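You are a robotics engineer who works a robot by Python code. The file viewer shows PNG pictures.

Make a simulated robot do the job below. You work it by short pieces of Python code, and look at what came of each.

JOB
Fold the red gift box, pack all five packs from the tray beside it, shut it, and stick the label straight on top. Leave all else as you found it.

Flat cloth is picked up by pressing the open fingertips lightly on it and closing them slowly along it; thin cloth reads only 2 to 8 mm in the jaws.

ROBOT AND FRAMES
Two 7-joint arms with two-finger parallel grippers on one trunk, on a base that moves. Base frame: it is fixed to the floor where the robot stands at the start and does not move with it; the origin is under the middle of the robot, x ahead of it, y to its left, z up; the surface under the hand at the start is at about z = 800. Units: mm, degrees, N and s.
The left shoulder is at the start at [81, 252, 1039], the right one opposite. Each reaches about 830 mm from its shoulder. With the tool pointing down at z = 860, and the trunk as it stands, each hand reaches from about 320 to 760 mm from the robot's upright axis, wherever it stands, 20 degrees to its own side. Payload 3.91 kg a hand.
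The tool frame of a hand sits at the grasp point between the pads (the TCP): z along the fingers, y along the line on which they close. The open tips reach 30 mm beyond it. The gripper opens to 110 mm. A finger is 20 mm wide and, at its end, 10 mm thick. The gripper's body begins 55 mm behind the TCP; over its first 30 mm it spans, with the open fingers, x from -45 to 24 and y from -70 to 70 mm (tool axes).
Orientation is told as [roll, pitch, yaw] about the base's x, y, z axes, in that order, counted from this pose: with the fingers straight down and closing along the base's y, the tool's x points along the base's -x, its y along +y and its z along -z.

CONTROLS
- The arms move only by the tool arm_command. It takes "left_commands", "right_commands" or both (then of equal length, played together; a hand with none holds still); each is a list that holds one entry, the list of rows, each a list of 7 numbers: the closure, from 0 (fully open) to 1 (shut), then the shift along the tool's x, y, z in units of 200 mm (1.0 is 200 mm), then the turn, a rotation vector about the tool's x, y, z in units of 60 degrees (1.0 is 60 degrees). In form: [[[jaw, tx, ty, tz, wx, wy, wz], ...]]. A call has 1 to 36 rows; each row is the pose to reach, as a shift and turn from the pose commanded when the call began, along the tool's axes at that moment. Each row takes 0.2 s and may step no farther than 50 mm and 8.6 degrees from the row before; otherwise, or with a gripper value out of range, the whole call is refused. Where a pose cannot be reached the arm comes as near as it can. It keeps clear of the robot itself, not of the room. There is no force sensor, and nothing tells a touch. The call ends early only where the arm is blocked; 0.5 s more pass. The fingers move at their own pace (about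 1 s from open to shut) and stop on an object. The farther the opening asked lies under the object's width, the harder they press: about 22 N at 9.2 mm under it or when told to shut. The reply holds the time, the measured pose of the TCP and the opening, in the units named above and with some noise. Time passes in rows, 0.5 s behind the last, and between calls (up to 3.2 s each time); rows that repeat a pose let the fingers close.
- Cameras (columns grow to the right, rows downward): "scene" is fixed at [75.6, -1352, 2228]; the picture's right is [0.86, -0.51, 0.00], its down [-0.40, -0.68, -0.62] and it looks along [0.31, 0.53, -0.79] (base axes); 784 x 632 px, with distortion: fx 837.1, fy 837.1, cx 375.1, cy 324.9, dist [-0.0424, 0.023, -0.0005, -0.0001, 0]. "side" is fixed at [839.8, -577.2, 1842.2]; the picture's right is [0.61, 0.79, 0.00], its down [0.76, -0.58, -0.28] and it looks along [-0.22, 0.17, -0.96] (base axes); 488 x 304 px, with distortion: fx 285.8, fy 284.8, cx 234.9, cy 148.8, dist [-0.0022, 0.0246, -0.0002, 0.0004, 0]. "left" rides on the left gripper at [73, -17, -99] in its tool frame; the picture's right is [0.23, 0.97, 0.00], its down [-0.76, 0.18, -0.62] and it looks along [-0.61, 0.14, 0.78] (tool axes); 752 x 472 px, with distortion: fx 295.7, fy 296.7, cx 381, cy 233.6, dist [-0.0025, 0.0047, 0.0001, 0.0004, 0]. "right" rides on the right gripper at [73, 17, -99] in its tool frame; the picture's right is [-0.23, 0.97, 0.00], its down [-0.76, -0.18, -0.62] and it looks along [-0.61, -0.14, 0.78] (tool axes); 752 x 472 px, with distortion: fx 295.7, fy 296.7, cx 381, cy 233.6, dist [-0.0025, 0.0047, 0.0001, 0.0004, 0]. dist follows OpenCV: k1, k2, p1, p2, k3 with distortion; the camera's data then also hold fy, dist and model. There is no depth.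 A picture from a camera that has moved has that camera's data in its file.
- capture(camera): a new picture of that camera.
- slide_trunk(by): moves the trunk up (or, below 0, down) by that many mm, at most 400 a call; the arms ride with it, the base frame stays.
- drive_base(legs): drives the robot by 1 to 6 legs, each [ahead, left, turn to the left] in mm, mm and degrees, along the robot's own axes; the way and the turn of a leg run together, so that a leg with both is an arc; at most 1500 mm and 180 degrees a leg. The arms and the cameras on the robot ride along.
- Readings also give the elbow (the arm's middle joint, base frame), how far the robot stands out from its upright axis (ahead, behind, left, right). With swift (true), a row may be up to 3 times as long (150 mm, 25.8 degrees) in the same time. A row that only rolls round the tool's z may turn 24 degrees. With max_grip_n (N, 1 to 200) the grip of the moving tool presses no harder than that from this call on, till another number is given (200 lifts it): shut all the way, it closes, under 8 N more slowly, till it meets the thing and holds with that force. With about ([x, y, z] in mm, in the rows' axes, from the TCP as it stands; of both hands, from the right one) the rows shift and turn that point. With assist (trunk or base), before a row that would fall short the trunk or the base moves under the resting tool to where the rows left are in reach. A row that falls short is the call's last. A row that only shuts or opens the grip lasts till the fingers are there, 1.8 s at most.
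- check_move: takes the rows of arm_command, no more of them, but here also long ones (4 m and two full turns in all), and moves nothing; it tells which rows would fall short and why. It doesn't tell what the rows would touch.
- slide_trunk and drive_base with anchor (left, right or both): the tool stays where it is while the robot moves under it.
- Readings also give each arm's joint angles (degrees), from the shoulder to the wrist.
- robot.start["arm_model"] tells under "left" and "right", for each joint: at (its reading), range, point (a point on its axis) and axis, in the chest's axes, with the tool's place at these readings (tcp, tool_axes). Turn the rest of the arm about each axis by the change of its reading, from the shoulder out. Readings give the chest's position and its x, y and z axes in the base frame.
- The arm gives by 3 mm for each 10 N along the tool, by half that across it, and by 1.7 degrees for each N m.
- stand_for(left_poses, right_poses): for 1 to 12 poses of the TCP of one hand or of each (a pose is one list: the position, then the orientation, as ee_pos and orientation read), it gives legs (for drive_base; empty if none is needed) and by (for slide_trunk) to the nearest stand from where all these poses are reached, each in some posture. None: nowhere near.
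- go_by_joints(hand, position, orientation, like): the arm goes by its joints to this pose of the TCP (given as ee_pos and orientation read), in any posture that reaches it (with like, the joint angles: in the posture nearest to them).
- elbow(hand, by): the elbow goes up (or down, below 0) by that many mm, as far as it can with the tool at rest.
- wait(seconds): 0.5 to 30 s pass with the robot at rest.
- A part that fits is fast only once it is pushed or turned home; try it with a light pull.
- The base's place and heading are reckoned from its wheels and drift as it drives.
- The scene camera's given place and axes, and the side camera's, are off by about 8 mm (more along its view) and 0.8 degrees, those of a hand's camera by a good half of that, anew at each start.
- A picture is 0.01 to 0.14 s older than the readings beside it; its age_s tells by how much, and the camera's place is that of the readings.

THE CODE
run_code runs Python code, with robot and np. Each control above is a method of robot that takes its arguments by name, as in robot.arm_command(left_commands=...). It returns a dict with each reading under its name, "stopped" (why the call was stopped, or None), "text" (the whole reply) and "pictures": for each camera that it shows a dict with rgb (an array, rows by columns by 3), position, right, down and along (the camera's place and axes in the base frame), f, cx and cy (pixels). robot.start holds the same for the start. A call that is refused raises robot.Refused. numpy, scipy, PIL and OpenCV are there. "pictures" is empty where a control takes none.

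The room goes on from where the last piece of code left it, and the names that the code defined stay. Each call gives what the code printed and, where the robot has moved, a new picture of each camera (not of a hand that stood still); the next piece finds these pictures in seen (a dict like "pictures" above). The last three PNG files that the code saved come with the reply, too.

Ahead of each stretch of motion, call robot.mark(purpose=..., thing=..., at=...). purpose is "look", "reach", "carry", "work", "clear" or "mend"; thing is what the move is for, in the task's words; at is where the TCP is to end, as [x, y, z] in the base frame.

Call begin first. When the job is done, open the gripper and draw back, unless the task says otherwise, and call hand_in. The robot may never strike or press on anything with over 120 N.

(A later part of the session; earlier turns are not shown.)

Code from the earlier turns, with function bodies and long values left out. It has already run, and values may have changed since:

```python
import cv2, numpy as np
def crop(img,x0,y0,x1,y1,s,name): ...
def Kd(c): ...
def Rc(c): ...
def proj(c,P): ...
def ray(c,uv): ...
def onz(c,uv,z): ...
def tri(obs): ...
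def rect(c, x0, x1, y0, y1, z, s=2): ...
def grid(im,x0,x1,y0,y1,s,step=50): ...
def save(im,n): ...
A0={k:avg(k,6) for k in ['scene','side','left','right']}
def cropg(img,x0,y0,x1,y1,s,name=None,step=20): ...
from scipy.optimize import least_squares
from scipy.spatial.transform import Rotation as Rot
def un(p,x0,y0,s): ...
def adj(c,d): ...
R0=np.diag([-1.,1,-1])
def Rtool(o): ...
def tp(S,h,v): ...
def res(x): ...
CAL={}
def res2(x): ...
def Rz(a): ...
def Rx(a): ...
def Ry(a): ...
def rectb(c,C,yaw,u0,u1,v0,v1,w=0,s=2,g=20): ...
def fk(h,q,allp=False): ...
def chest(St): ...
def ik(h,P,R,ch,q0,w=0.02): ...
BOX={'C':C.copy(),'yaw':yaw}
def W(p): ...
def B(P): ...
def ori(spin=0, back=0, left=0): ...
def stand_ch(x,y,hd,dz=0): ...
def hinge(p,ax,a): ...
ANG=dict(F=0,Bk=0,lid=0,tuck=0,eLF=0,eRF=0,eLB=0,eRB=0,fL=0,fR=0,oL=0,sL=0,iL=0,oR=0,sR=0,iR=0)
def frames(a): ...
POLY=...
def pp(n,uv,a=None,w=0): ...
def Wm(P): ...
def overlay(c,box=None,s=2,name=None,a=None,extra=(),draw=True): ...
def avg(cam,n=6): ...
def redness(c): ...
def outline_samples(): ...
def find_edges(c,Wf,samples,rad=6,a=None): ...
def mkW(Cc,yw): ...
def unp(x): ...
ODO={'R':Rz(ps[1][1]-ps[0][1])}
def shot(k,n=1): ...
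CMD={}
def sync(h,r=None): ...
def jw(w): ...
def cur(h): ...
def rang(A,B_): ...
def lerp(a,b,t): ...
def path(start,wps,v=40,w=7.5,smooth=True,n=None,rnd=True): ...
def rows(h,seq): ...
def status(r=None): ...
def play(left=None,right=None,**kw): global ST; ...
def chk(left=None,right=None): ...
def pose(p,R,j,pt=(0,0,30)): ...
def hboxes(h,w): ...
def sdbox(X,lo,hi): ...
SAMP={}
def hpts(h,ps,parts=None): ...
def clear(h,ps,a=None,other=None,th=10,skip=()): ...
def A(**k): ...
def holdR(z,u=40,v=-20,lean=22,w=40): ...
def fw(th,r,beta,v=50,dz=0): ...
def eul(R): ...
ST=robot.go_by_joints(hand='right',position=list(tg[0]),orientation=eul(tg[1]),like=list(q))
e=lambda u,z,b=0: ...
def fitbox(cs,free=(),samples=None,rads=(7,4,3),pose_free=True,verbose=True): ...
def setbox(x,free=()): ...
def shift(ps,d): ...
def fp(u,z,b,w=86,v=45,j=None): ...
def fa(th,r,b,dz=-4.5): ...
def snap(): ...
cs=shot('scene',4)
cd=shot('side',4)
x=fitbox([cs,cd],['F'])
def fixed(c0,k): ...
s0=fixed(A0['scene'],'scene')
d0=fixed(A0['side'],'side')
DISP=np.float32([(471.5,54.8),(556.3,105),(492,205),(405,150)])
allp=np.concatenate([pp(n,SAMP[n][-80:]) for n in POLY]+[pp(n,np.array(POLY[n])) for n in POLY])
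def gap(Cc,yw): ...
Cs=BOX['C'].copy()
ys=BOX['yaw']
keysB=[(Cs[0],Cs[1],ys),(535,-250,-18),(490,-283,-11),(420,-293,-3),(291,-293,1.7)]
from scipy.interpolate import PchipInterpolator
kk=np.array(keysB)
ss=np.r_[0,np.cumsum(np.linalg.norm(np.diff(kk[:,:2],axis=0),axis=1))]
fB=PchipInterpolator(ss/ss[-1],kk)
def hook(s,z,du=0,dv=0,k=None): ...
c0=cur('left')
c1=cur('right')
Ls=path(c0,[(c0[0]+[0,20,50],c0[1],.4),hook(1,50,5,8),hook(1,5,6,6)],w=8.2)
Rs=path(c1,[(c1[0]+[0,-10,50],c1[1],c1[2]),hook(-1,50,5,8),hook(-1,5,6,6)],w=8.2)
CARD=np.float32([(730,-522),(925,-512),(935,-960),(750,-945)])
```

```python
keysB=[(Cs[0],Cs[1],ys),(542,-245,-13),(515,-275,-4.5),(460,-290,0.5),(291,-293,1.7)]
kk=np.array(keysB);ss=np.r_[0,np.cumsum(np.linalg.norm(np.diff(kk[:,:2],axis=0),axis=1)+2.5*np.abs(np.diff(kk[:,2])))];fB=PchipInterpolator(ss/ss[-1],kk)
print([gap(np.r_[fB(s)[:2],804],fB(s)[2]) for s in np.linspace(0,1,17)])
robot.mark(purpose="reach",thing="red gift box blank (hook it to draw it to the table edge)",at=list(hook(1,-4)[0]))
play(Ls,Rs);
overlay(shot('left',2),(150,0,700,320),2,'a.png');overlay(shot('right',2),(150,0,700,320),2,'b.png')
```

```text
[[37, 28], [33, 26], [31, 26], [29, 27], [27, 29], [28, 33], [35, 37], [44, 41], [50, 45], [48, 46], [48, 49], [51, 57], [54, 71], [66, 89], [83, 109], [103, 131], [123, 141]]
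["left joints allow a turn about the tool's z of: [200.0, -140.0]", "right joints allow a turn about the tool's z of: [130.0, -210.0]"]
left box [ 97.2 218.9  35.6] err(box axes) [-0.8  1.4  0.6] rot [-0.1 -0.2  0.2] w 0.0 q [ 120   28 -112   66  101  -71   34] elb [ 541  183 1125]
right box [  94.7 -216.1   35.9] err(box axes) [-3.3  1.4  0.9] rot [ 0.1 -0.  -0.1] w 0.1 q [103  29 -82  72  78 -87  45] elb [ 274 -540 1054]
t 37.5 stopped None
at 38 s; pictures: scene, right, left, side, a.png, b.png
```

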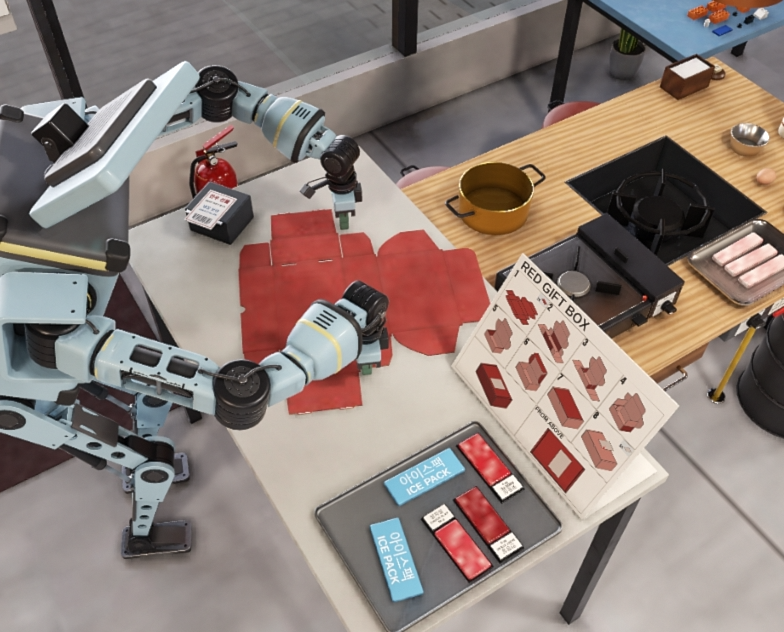

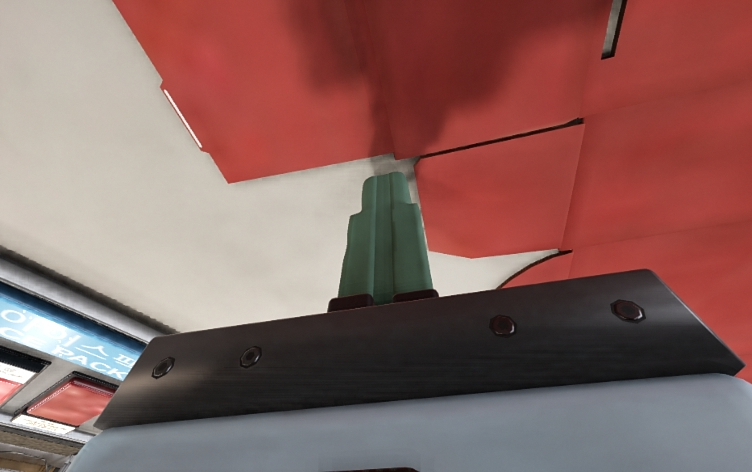

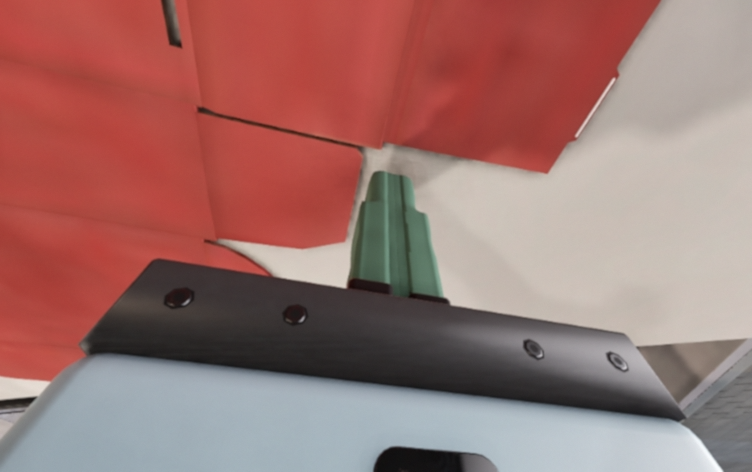

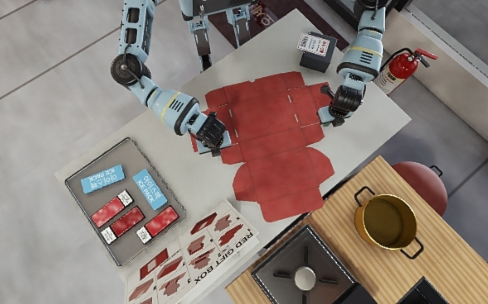

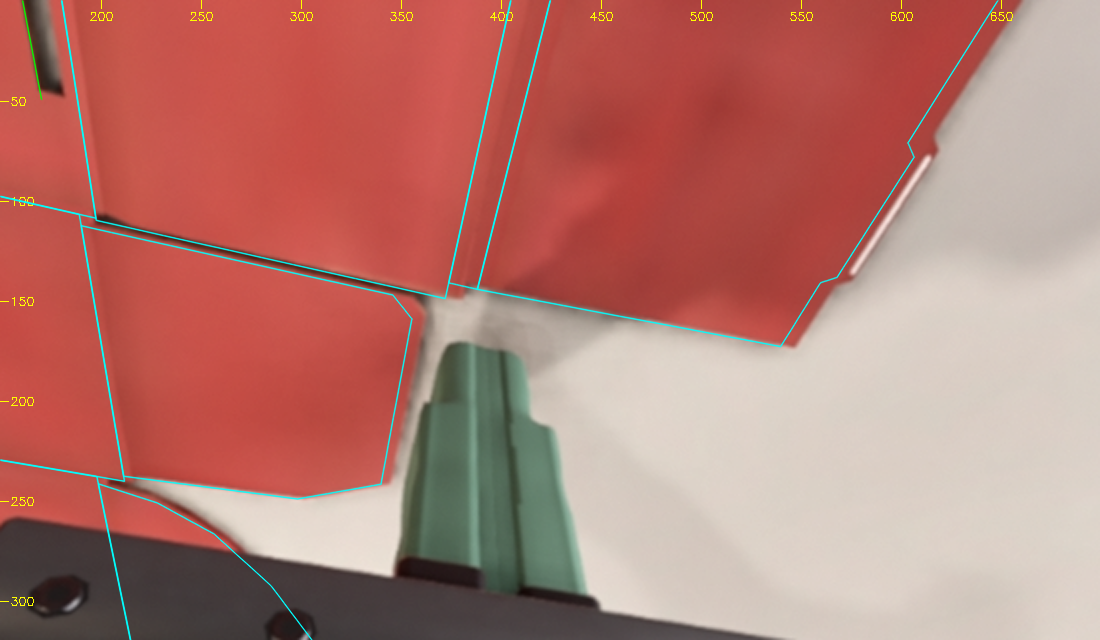

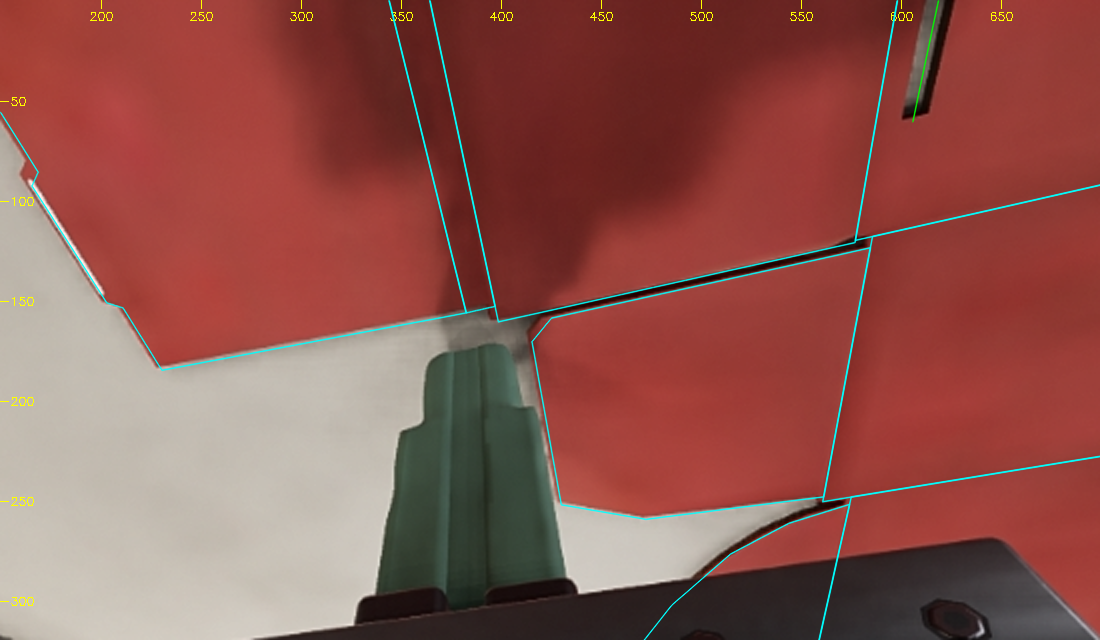

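```python
def resync(h,f=.8):
    P=np.array(ST[h+'_ee_pos']);R=Rtool(ST[h+'_orientation'])
    e=lerp((*CMD[h],0),(P,R,0),f);CMD[h]=(e[0],CMD[h][1]@Rot.from_rotvec(Rot.from_matrix(CMD[h][1].T@R).as_rotvec()*.4).as_matrix())
resync('left');resync('right')
N=16;tt=(1-np.cos(np.linspace(0,np.pi,N+1)[1:]))/2*.6+np.linspace(0,1,N+1)[1:]*.4
Ls=[hook(1,0,5,6),hook(1,-3.8,4,5),hook(1,-3.8,0,1.5)]+[hook(1,-3.8,0,1.5,fB(t)) for t in tt]
Rs=[hook(-1,0,5,6),hook(-1,-3.8,4,5),hook(-1,-3.8,0,3)]+[hook(-1,-3.8,0,3,fB(t)) for t in tt]
chk(Ls,Rs)
robot.mark(purpose="carry",thing="red gift box blank (draw its front over the table edge)",at=list(Ls[-1][0]))
play(Ls,Rs);
BOX['C']=np.r_[fB(1)[:2],BOX['C'][2]];BOX['yaw']=float(fB(1)[2])
overlay(shot('scene',2),(100,200,500,500),3,'a.png')
```

```text
19 rows: every row is in reach
["left joints allow a turn about the tool's z of: [310.0, -40.0]", "right joints allow a turn about the tool's z of: [140.0, -200.0]"]
left box [-218.7   59.5   26.9] err(box axes) [0.8 2.1 0.7] rot [ 0.3  0.  -0.2] w 0.0 q [ 123   23 -118  133   76  -68  132] elb [ 540  157 1140]
right box [ -45.6 -336.2   26.4] err(box axes) [ 4.2 -1.2  0.2] rot [-0.1 -0.  -0. ] w 0.1 q [ 98  61 -84 110  77 -83  28] elb [ 114 -634 1069]
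t 42.5 stopped None
at 42 s; pictures: scene, right, left, side, a.png
```

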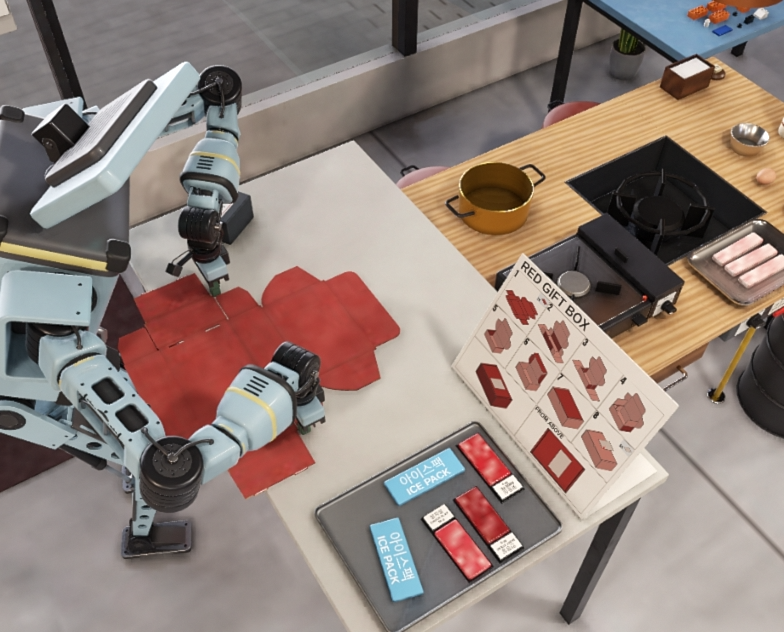

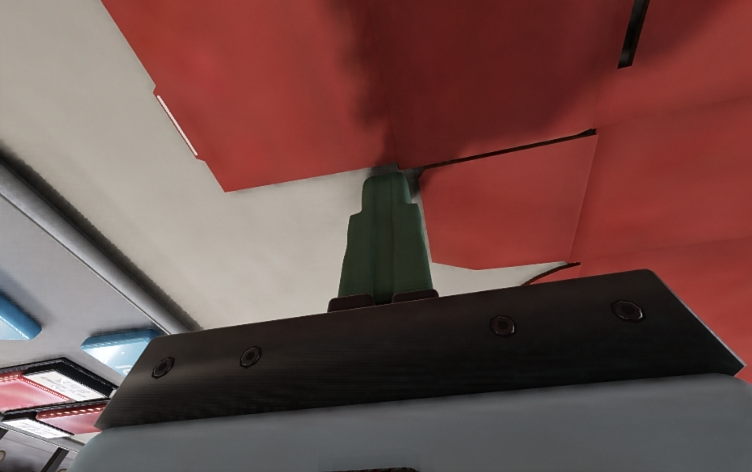

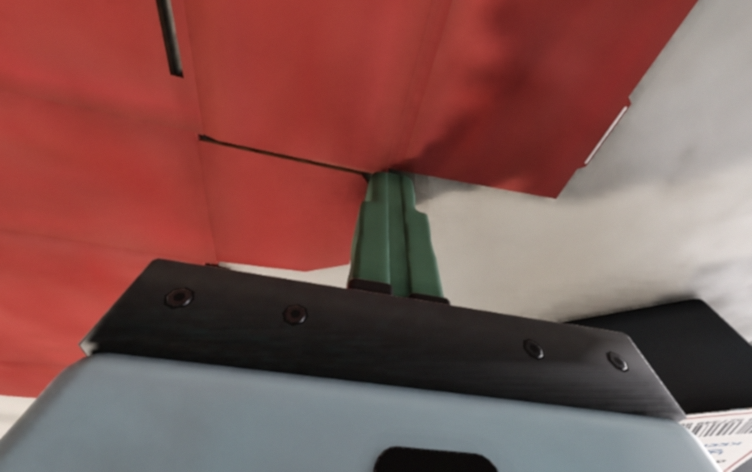

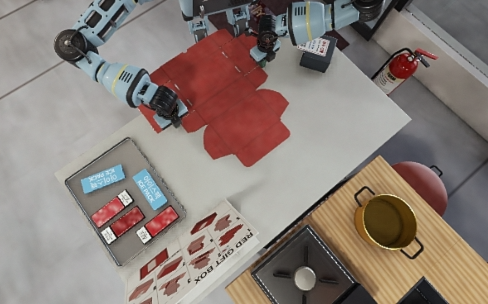

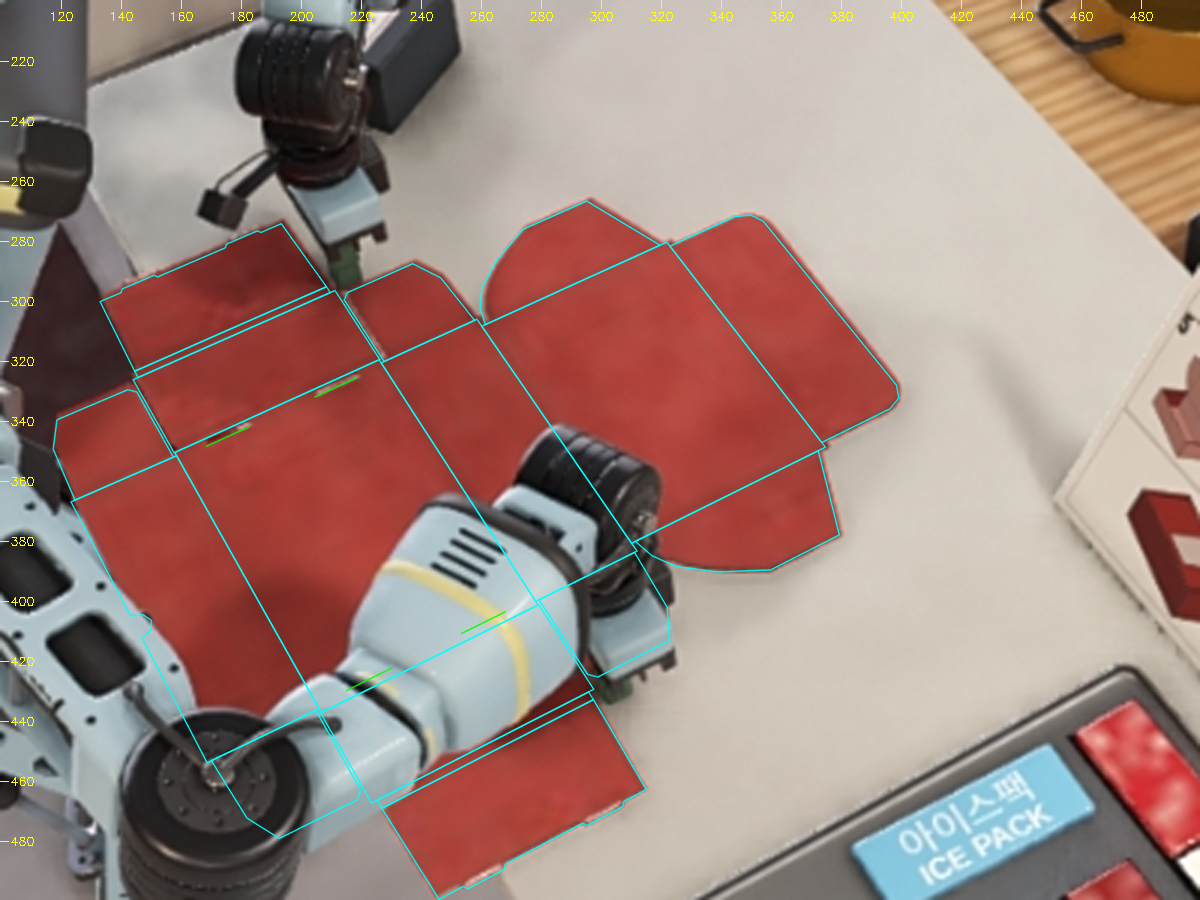

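```python
resync('right',.45)
x=fitbox([shot('scene',3),shot('side',3)],['F']);setbox(x,['F']);print(BOX)
bx,by,bh=ST['robot x, y, heading']
for ah,z,b in [(330,800,30),(280,800,30),(230,800,30),(180,800,30),(230,830,0),(180,830,0)]:
    R=Rz(bh)@Ry(-b)@R0;P=np.array([bx,by,0])+Rz(bh)@[ah,-40,z]
    r=robot.check_move(right_commands=[rows('right',[(cur('right')[0]+[0,0,60],cur('right')[1],1),(P,R,1)])]);print(ah,z,b,r['text'][:260])
```

```text
[47, 46] 21.9 shift [2.2 2.1 0. ] yaw 1.26 {'F': np.float64(0.9)}
{'C': array([ 293.17, -290.87,  803.96]), 'yaw': np.float64(1.2595671287279069)}
330 800 30 every row is in reach
280 800 30 every row is in reach
230 800 30 right hand would fall short: row 2 (row 2: joint 4 at its end (1 is at the shoulder); short by 163.0 mm and 16.0 degrees; another posture of the arm reaches the last pose; with assist the robot looks for a place from which the rows are in reach)
180 800 30 right hand would fall short: row 2 (row 2: joint 4 at its end (1 is at the shoulder); short by 225.0 mm and 20.0 degrees; no clear posture reaches the last pose from here; it does with the base -100.0 mm ahead and 0.0 to the left; it does with the tool turned 
230 830 0 every row is in reach
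180 830 0 right hand would fall short: row 2 (row 2: joint 4 at its end (1 is at the shoulder); short by 126.0 mm and 6.0 degrees; another posture of the arm reaches the last pose; with assist the robot looks for a place from which the rows are in reach)
at 42 s; pictures: scene, side
```

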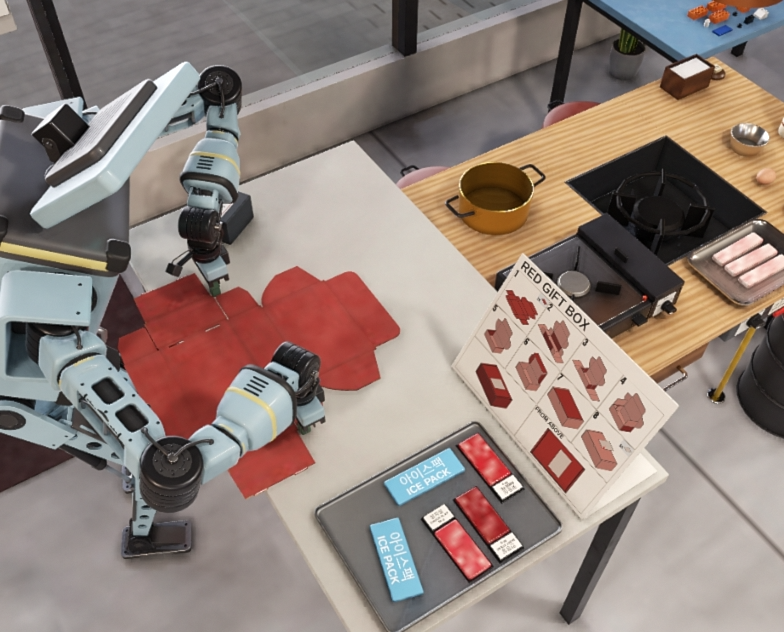

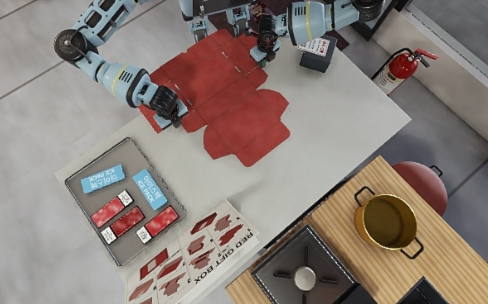

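```python
Fb={k:shot(k,4) for k in ['scene','side']};BOXold=dict(BOX)
robot.mark(purpose="clear",thing="red gift box blank",at=list(cur('left')[0]+[0,0,90]))
up=lambda h,d:(cur(h)[0]+np.array(d,float),cur(h)[1],cur(h)[2])
play(path(cur('left'),[up('left',[6,4,25]),up('left',[50,10,110])]),path(cur('right'),[up('right',[6,-4,25]),up('right',[0,30,100])]))
robot.mark(purpose="reach",thing="red gift box blank (stand square to it)",at=[300,-520,935])
ST=robot.drive_base(legs=[[-181,-279,20.5]]);print(ST['text'])
sync('left');sync('right')
```

```text
["left joints allow a turn about the tool's z of: [290.0, -70.0]", "right joints allow a turn about the tool's z of: [130.0, -200.0]"]
left box [138.8 223.5 136.1] err(box axes) [ 0.4  3.  -0.1] rot [ 0.1  0.  -0.3] w 0.0 q [ 136   33 -108  132   97  -74  116] elb [ 528  217 1211]
right box [  96.  -186.7  125.7] err(box axes) [ 2.4  0.4 -0.6] rot [-0.1 -0.1 -0. ] w 0.1 q [107  60 -79 116  86 -94  35] elb [ 129 -634 1097]
t 43.9 stopped None
time: 47.0
left_ee_pos: [183.2, -189.6, 940.1]
left_orientation: [0.2, 0.1, 21.2]
left_width: 0.0
left_joint angles: [135.9, 32.8, -108.3, 131.6, 96.6, -74.1, 116.2]
left_elbow: [178.3, 106.0, 1212.3]
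right_ee_pos: [289.6, -589.1, 930.2]
right_orientation: [-0.1, 0.0, 21.5]
right_width: 0.1
right_joint angles: [107.4, 59.9, -78.8, 116.3, 86.3, -94.3, 34.7]
right_elbow: [95.7, -828.9, 1099.4]
trunk travel left (down, up): [-391.0, 123.0]
robot x, y, heading: [-166.6, -303.4, 0.5]
stands out: [505.0, 294.0, 479.0, 595.0]
chest position: [-116.9, -302.1, 1137.6]
chest axes: [[0.886, 0.0051, -0.4637], [-0.006, 1.0, -0.0005], [0.4637, 0.0033, 0.886]]
at 47 s; pictures: scene, right, left, side
```

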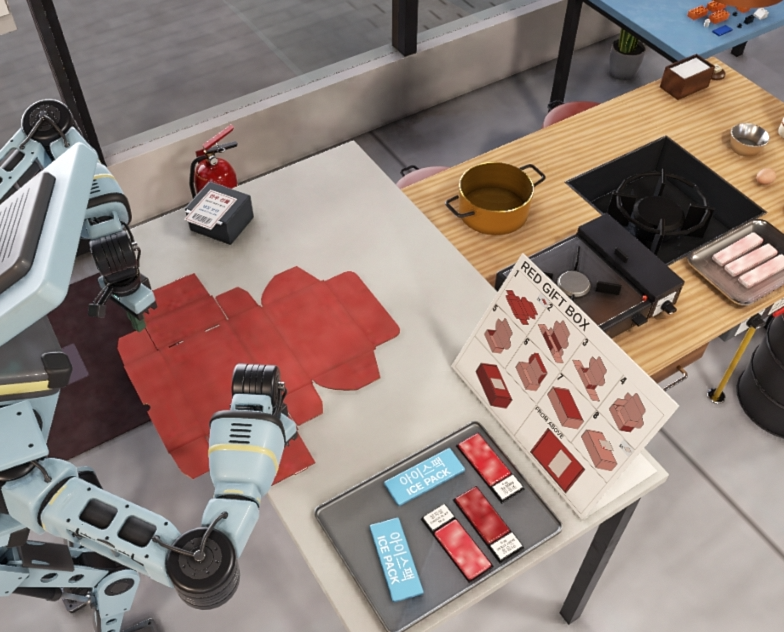

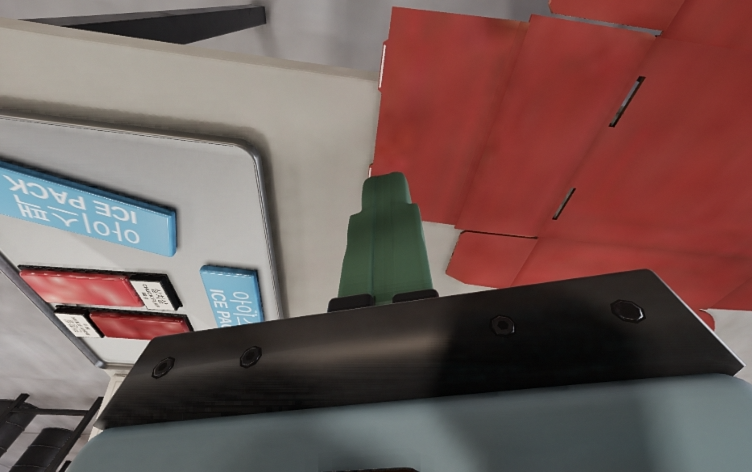

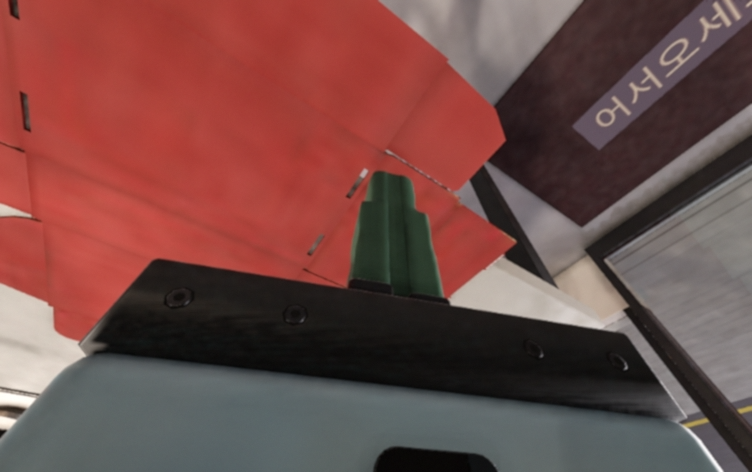

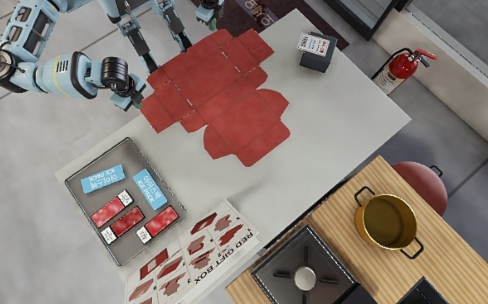

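```python
x=fitbox([shot('scene',4),shot('side',4)],['F']);setbox(x,['F']);BOXold=dict(BOX)
cl=shot('left',4);cr=shot('right',4)
overlay(cl,(0,0,560,345),3,'a.png');overlay(cr,(250,0,752,320),3,'b.png')
```

```text
[51, 65] 18.7 shift [-0.4 -0.2  0. ] yaw 1.45 {'F': np.float64(1.0)}
at 47 s; pictures: a.png, b.png
```

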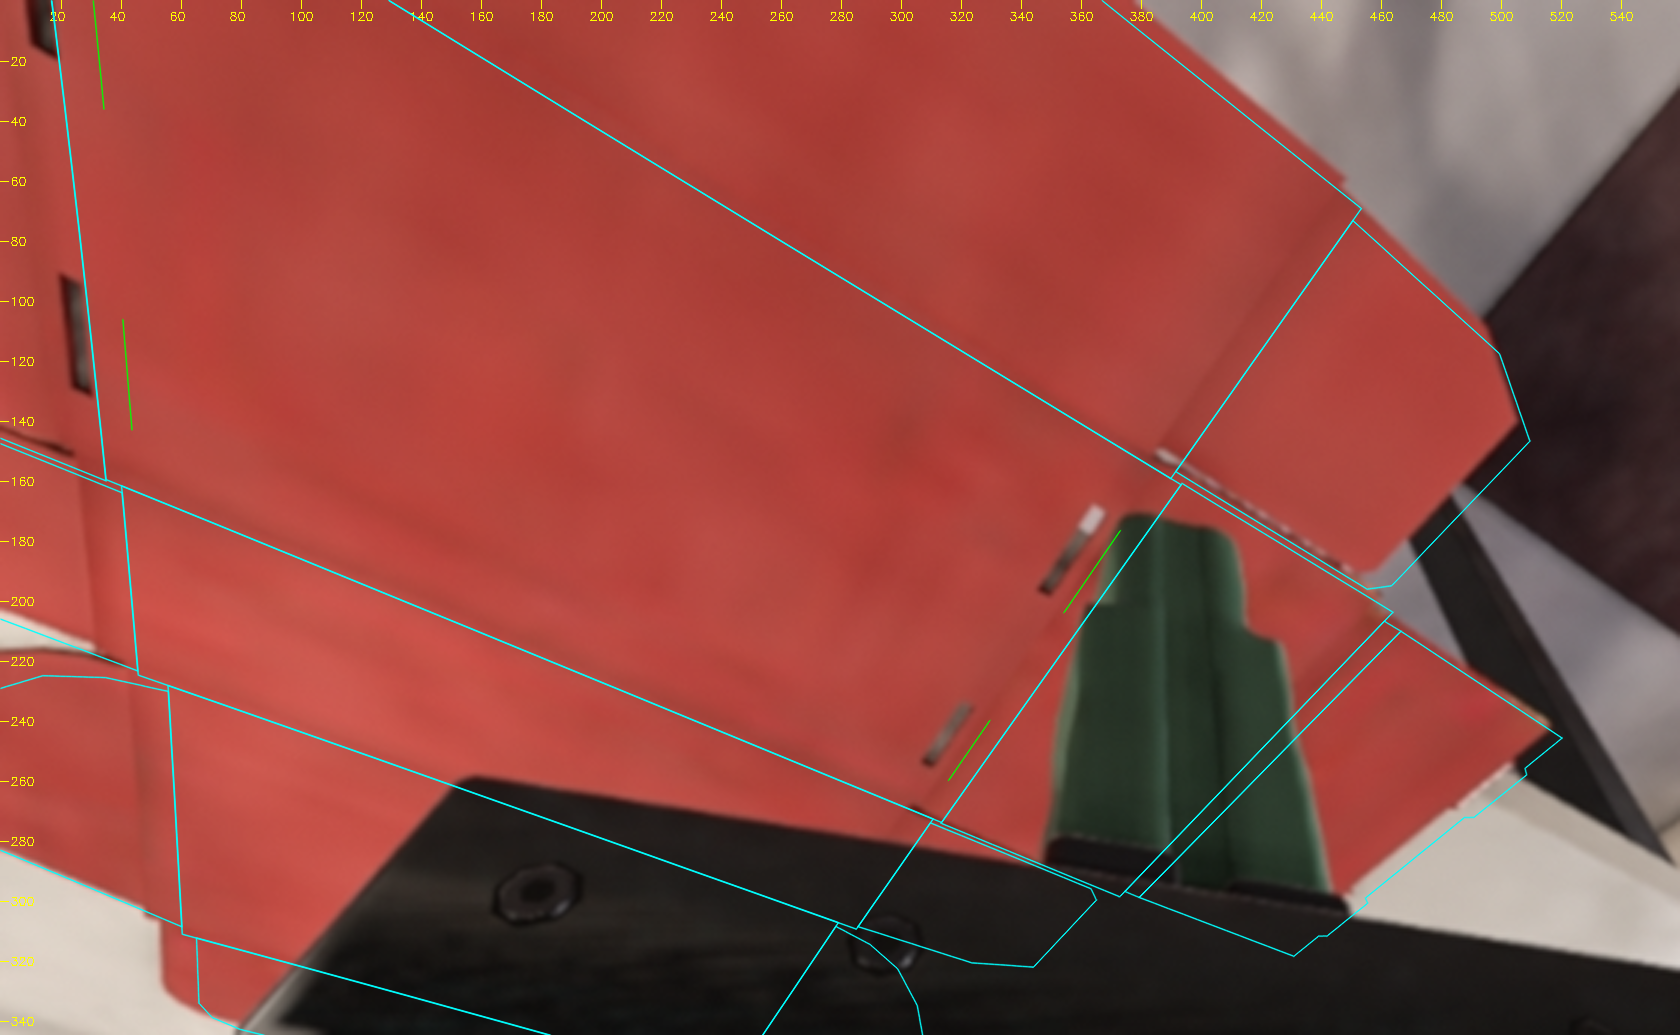

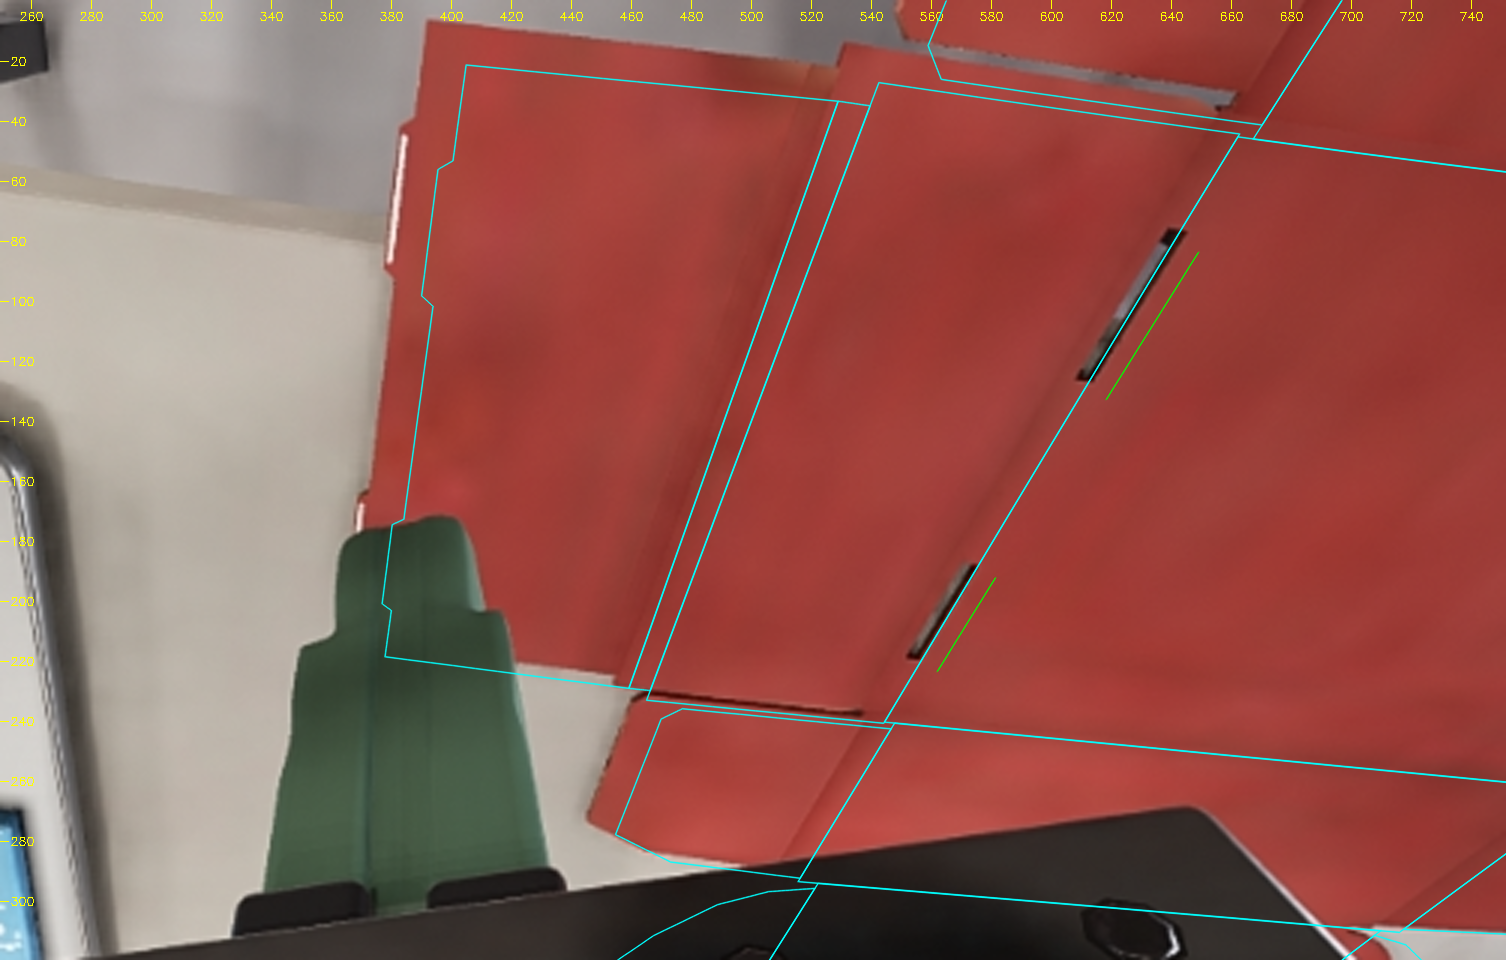

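```python
def fitpts(obs,free=(),pose_free=True,zfree=False,show=True):
    x0=np.r_[BOX['C'][:2],BOX['yaw'],0,[ANG[k] for k in free]]
    def rr(x,raw=False):
        a=A(**dict(zip(free,x[4:])));Wf=mkW(np.r_[x[:2],BOX['C'][2]+x[3]],x[2]);r=[]
        for c,n,p,uv in obs: r+=list((proj(c,Wf(pp(n,[p[:2]],a,p[2] if len(p)>2 else 0)))[0]-uv)/(.6 if c['f']>800 or c['f']<290 else 1.5))
        if raw: return np.array(r)
        return np.r_[r,(x-x0)/np.r_[[30,30,10] if pose_free else [.01]*3,5 if zfree else .01,[60]*len(free)]]
    s=least_squares(rr,x0,loss='soft_l1');x=s.x
    if show: print('shift',(np.r_[x[:2]-x0[:2],0]@Rz(BOX['yaw'])).round(1),'yaw',x[2].round(2),'dz',x[3].round(1),{k:round(float(v),1) for k,v in zip(free,x[4:])},'res',np.linalg.norm(rr(x,True).reshape(-1,2),axis=1).round(1))
    return np.r_[x[:3],x[4:]]
oL=[('base',(-60,121.5),(1098,508)),('base',(-26,121.5),(1044,592)),('base',(26,121.5),(966,706)),('base',(60,121.5),(928,765)),('base',(26,-121.5),(70,278)),('base',(60,-121.5),(82,393)),('base',(-26,-121.5),(46,52)),('F',(-162,125),(1346,178)),('eLF',(-144,201.5),(1519,423)),('iL',(-75,294),(1551,722))]
oR=[('iR',(-75,-294),(427,19)),('base',(-60,-121.5),(1176,229)),('base',(-26,-121.5),(1084,380)),('base',(26,-121.5),(970,565)),('base',(60,-121.5),(914,658)),('eRB',(144,-201.5),(587,821)),('oR',(-82,-208.5),(843,43))]
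obL=[(cl,n,p,un(q,0,0,3)) for n,p,q in oL];obR=[(cr,n,p,un(q,250,0,3)) for n,p,q in oR]
fitpts(obL,zfree=True);fitpts(obR,zfree=True);x=fitpts(obL+obR);setbox(x)
def reodo(old):
    dR=Rz(BOX['yaw']-old['yaw']);dt=BOX['C']-dR@old['C'];ODO['R']=dR@ODO['R'];ODO['t']=dR@ODO['t']+dt;return dR,dt
dR,dt=reodo(BOXold)
DISP=np.float32((np.c_[DISP,np.zeros(4)]@dR.T+dt)[:,:2])
print(BOX)
print('table edge',B(onz(cr,[un((0,192),250,0,3),un((380,243),250,0,3)],801)),B(onz(cl,[un((1517,778),0,0,3),un((1660,858),0,0,3)],801)), B(dR@[254.8,-291,801]+dt))
```

```text
shift [-4.4 -9.   0. ] yaw 0.83 dz 0.6 {} res [0.7 0.3 0.8 0.3 0.3 0.1 0.4 0.3 0.7 1.2]
shift [ -2.7 -10.1   0. ] yaw 0.74 dz 1.1 {} res [0.2 0.5 0.5 0.6 0.5 0.6 1.5]
shift [-3.6 -9.5  0. ] yaw 0.96 dz 0.0 {} res [0.1 0.6 0.7 0.5 0.3 0.5 1.1 1.1 1.5 1.2 0.3 1.2 0.9 1.3 0.5 0.7 1.5]
{'C': array([ 289.4 , -300.65,  803.96]), 'yaw': np.float64(0.95669569219819)}
table edge [[ -32.65 -384.81   -2.96]
 [ -33.17 -298.73   -2.96]] [[-50.58 307.51  -2.96]
 [-51.42 388.55  -2.96]] [-37.98   1.07  -2.96]
at 47 s; pictures: none, as the robot has not moved
```

```python
E_=-35.
def disp_pts():
    P=[]
    for a,b in zip(DISP,np.roll(DISP,1,0)):
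        for z in (815,845,880): P+=[np.r_[p,z] for p in np.linspace(a,b,10)]
    return np.array(P)
def segd(X,a,b):
    t=np.clip((X-a)@(b-a)/((b-a)@(b-a)),0,1);return np.linalg.norm(X-a-t[:,None]*(b-a),axis=1)
def audit(h,seq,angs=None,other=None,th=8,step=1,skip=(),ignore=('tip',)):
    q=ST[h+'_joint angles'];ch=chest(ST)
    for i,ps in enumerate(seq):
        q,e,mg,el=ik(h,ps[0],ps[1],ch,q)
        if i%step and i!=len(seq)-1: continue
        a=angs[i] if angs else ANG
        o=other[min(i,len(other)-1)] if isinstance(other,list) else other
        c=clear(h,ps,a,o,th,skip);c={k:v for k,v in c.items() if not k.startswith(ignore) or k.endswith('HAND')}
        wr=ps[0]-190*ps[1][:,2];d=(el-wr)/np.linalg.norm(el-wr)
        X=np.concatenate([Wm(pp(n,SAMP[n],a)) for n in POLY if n not in skip])
        c['fore']=round(segd(X,wr+90*d,el).min()-65)
        D=disp_pts();dd=min(segd(D,wr+90*d,el).min()-65,min(sdbox((D-ps[0])@ps[1],lo,hi).min() for lo,hi in hboxes(h,110*(1-ps[2])).values()))
        if dd<40: c['disp']=round(dd)
        print(i,'ik',round(e,1),round(mg),'elz',round(el[2]),c)
def rotb(ps,piv,Rb):
    Rw=Rz(BOX['yaw'])@Rb@Rz(-BOX['yaw']);p=W(piv);return (p+Rw@(ps[0]-p),Rw@ps[1],ps[2])
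def straddle(z,tilt=0): return rotb(holdR(z,-40,25,30,48),[E_,0,-3],Ry(-tilt))
def oriaz(spin,lean,az,s=1):
    # body leans outward (s=+1 left) by lean, swung toward the robot by az
    return Rz(BOX['yaw'])@Rz(az*s)@Rx(-lean*s)@Rz(spin*s)@R0
def flap(ph,az=None,back=0,r=150,v=163,lean=42):
    az=20*max(0,1-ph/55) if az is None else az
    t=np.radians(ph);return pose([81.5+r*np.cos(t),v,r*np.sin(t)],oriaz(-90,lean,az),1,(0,0,30+back))
phs=[4,15,30,45,60,75,90,96]
angs=[A(Bk=p+d) for p,d in zip(phs,[14,14,12,10,8,6,4,4])]
audit('left',[flap(p) for p in phs],angs,straddle(0),ignore=('zzz',))
audit('right',[straddle(0)]*3,[A(Bk=b) for b in (100,105,110)],th=20)
```

```text
0 ik 0.0 51 elz 1035 {'fin+:fL': -4.4, 'tip-:fL': 6.3, 'fin-:fL': -6.0, 'zmin': 3.8, 'fore': 131, 'disp': 23}
1 ik 0.0 53 elz 1034 {'fin+:fL': -2.5, 'tip-:fL': 6.2, 'fin-:fL': -6.6, 'zmin': 32.1, 'fore': 151, 'disp': 19}
2 ik 0.0 45 elz 1040 {'fin+:fL': -1.4, 'tip-:fL': 2.9, 'fin-:fL': -7.4, 'zmin': 68.3, 'fore': 156}
3 ik 0.0 40 elz 1050 {'fin+:fL': 0.0, 'tip-:fL': 2.3, 'fin-:fL': -7.5, 'zmin': 99.4, 'fore': 144}
4 ik 0.0 38 elz 1056 {'fin+:fL': 4.2, 'tip-:fL': 2.3, 'fin-:fL': -6.3, 'zmin': 123.2, 'fore': 137}
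5 ik 0.0 39 elz 1057 {'tip-:fL': 1.8, 'fin-:fL': -5.3, 'zmin': 138.2, 'fore': 138}
6 ik 0.0 41 elz 1057 {'tip-:fL': 0.3, 'fin-:fL': -3.6, 'zmin': 143.3, 'fore': 140}
7 ik 0.0 42 elz 1056 {'tip-:fL': -0.0, 'fin-:fL': -1.5, 'zmin': 142.5, 'fore': 141}
0 ik 0.0 33 elz 977 {'zmin': 0.0, 'fore': 44}
1 ik 0.0 33 elz 978 {'body:lid': 10.4, 'wrist:lid': 9.8, 'wrist:tuck': 0.9, 'wrist:fR': 11.3, 'zmin': 0.0, 'fore': 25}
2 ik 0.0 33 elz 978 {'body:lid': -1.3, 'neck:lid': 14.4, 'wrist:lid': -10.1, 'wrist:tuck': -15.2, 'wrist:fR': -8.0, 'zmin': 0.0, 'fore': 6}
at 47 s; pictures: none, as the robot has not moved
```

```python
def flap(ph,az=None,back=0,r=150,v=165,lean=42):
    az=15*max(0,1-ph/55) if az is None else az
    t=np.radians(ph);return pose([81.5+r*np.cos(t),v,r*np.sin(t)],oriaz(90,lean,az),1,(0,0,30+back))
angs=[A(Bk=p+d) for p,d in zip(phs,[18,18,16,14,12,9,6,4])]
audit('left',[flap(p) for p in phs],angs,straddle(0),ignore=('zzz',))
pre=flap(7,v=208)
Ls=path(cur('left'),[shift(flap(7,v=200),[-40,0,90]),pre],w=8.2)
Rs=path(cur('right'),[shift(straddle(70),[0,-60,0]),straddle(30),straddle(4)],w=8.2)
audit('left',Ls,None,Rs,step=3);audit('right',Rs,None,Ls,step=3);chk(Ls,Rs)
```

```text
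0 ik 0.0 49 elz 1034 {'fin+:fL': 1.6, 'fin-:fL': 3.3, 'zmin': 3.8, 'fore': 132}
1 ik 0.0 49 elz 1035 {'fin+:fL': -1.2, 'fin-:fL': 6.2, 'zmin': 32.1, 'fore': 152}
2 ik 0.0 43 elz 1043 {'fin+:fL': -1.2, 'fin-:fL': 7.9, 'zmin': 68.3, 'fore': 145}
3 ik 0.0 40 elz 1053 {'fin+:fL': 0.5, 'zmin': 99.4, 'fore': 136}
4 ik 0.0 38 elz 1059 {'fin+:fL': 3.4, 'zmin': 123.2, 'fore': 132}
5 ik 0.0 40 elz 1063 {'fin+:fL': 3.7, 'zmin': 138.2, 'fore': 136}
6 ik 0.0 42 elz 1072 {'tip+:fL': 5.4, 'fin+:fL': 2.1, 'zmin': 143.3, 'fore': 143}
7 ik 0.0 41 elz 1080 {'tip+:fL': -0.1, 'fin+:fL': -1.5, 'zmin': 142.5, 'fore': 147}
0 ik 0.0 14 elz 1171 {'zmin': 105.3, 'fore': 273}
3 ik 0.0 28 elz 1137 {'zmin': 102.1, 'fore': 258}
6 ik 0.0 42 elz 1113 {'zmin': 100.5, 'fore': 243}
9 ik 0.0 47 elz 1087 {'zmin': 100.5, 'fore': 227}
12 ik 0.0 48 elz 1041 {'zmin': 59.2, 'fore': 180}
14 ik 0.0 46 elz 1016 {'zmin': 11.6, 'fore': 142, 'disp': 20}
0 ik 0.0 26 elz 1129 {'zmin': 94.2, 'fore': 257}
3 ik 0.0 21 elz 1116 {'zmin': 84.3, 'fore': 241}
6 ik 0.0 20 elz 1095 {'zmin': 75.9, 'fore': 223}
9 ik 0.0 24 elz 1064 {'zmin': 63.3, 'fore': 195}
12 ik 0.0 32 elz 1021 {'zmin': 4.0, 'fore': 140}
15 rows: every row is in reach
at 47 s; pictures: scene, side
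```

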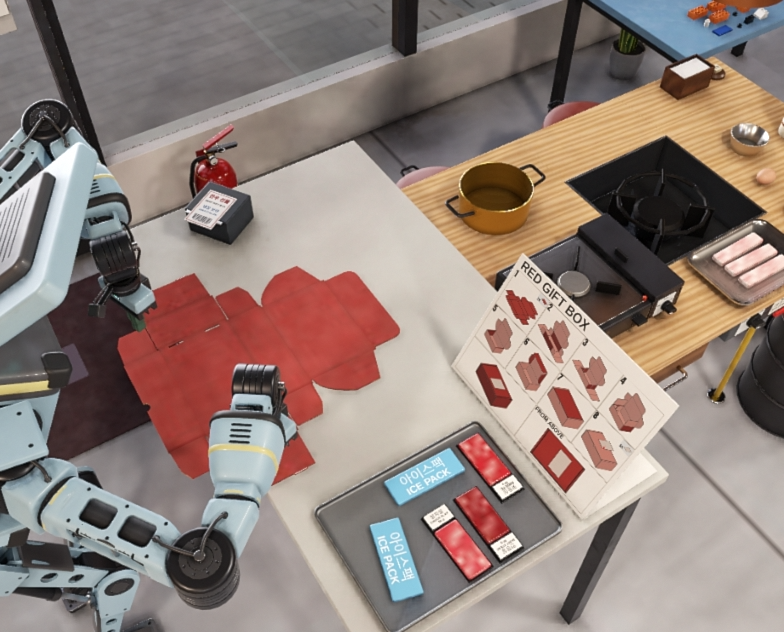

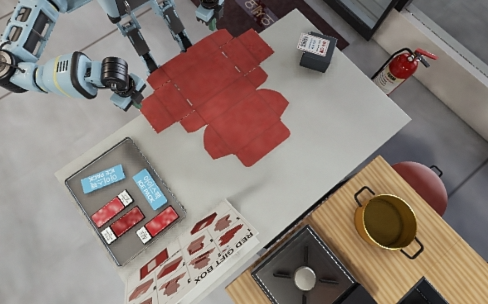

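```python
robot.mark(purpose="reach",thing="bottom and lid of the red gift box",at=list(straddle(0)[0]))
play(Ls,Rs+[straddle(0),straddle(-2.5)]);
robot.mark(purpose="work",thing="red gift box blank (rock it on the table edge to raise the lid)",at=list(straddle(-2.5,15)[0]))
play(None,[straddle(-2.5,t) for t in (2,6,10,13.5,15)]);
```

```text
["left joints allow a turn about the tool's z of: [280.0, -80.0]", "right joints allow a turn about the tool's z of: [220.0, -170.0]"]
left box [224.5 227.2  40.6] err(box axes) [-1.3 -0.3  0.1] rot [-0.   0.1 -0.1] w 0.0 q [105  33 -93  48 132 -60 102] elb [ 187  101 1063]
right box [-42.3  17.2  29.7] err(box axes) [-2.3 -1.5  1.3] rot [0.4 0.  0. ] w 48.3 q [ 92  28 -84 111  72 -62 -10] elb [ 181 -679  998]
t 50.5 stopped None
["right joints allow a turn about the tool's z of: [230.0, -260.0]"]
left box [224.7 227.1  40.7] err(box axes) [-1.1 -0.4  0.2] rot [-0.   0.1 -0.1] w 0.0 q [105  33 -94  48 131 -60 102] elb [ 187  105 1062]
right box [-49.7  19.6  28. ] err(box axes) [-1.7  0.9  1.9] rot [ 0.   0.1 -0.1] w 48.4 q [ 90  28 -87 120  50 -63  -1] elb [ 177 -683  990]
t 51.7 stopped None
at 52 s; pictures: scene, right, left, side
```

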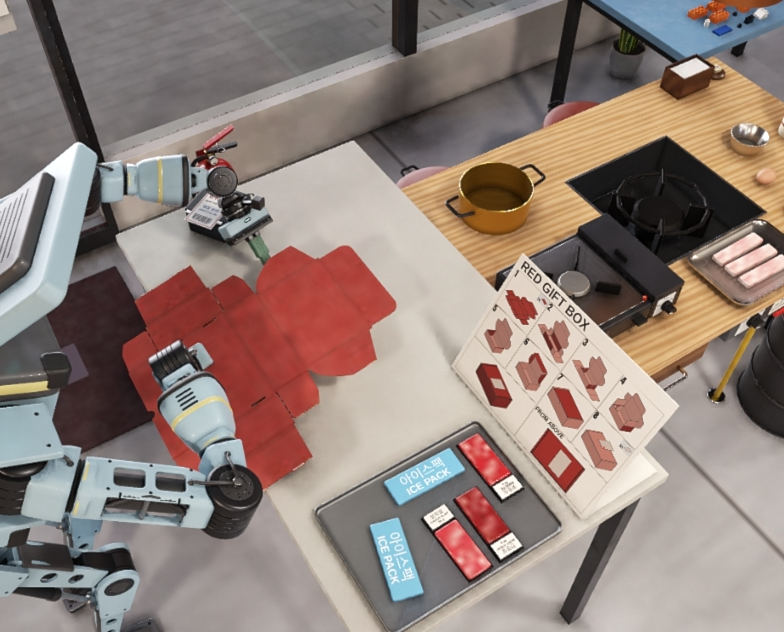

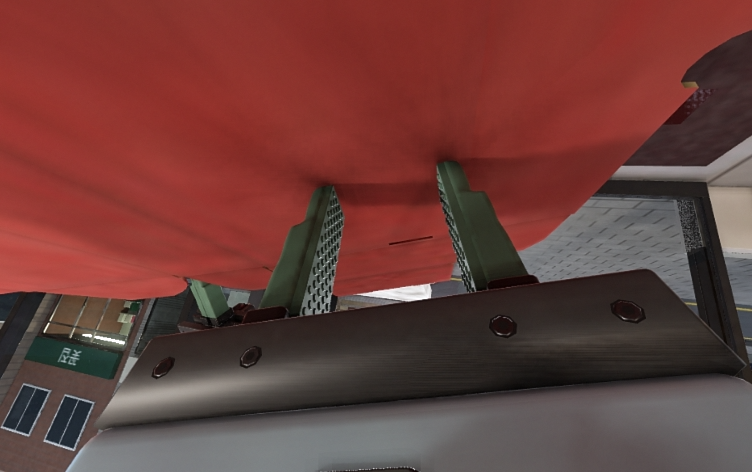

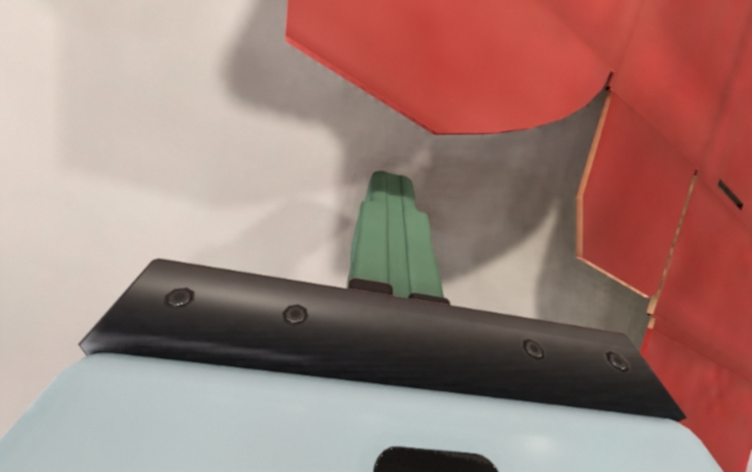

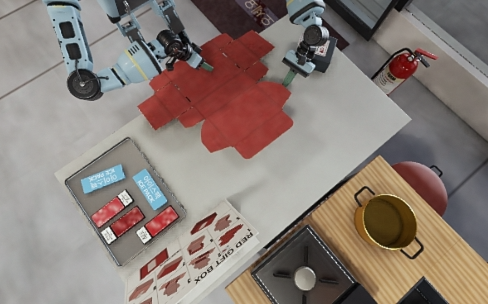

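```python
_frames=frames
ANG['tilt']=0.
def frames(a):
    T=_frames(a)
    if a.get('tilt',0):
        G=hinge([E_,0,-3],[0,-1,0],a['tilt']);T={k:G@v for k,v in T.items()}
    return T
cl=shot('left',2);cs=shot('scene',3);cd=shot('side',3)
ANG['tilt']=14
x=fitbox([cs,cd],['tilt','Bk','lid'],pose_free=False,rads=(10,7,4,3))
a=A(tilt=x[3],Bk=x[4],lid=x[5])
print(pp('fL',[(232,188),(288,188)],a))
overlay(cl,(200,0,752,340),2,'a.png',a);overlay(cs,(100,200,420,500),3,'b.png',a)
```

```text
[50, 55] 44.0 shift [ 0. -0.  0.] yaw 0.96 {'tilt': np.float64(14.3), 'Bk': np.float64(-0.9), 'lid': np.float64(-2.2)}
[[224.2  188.    60.86]
 [279.14 188.    71.7 ]]
at 52 s; pictures: a.png, b.png
```

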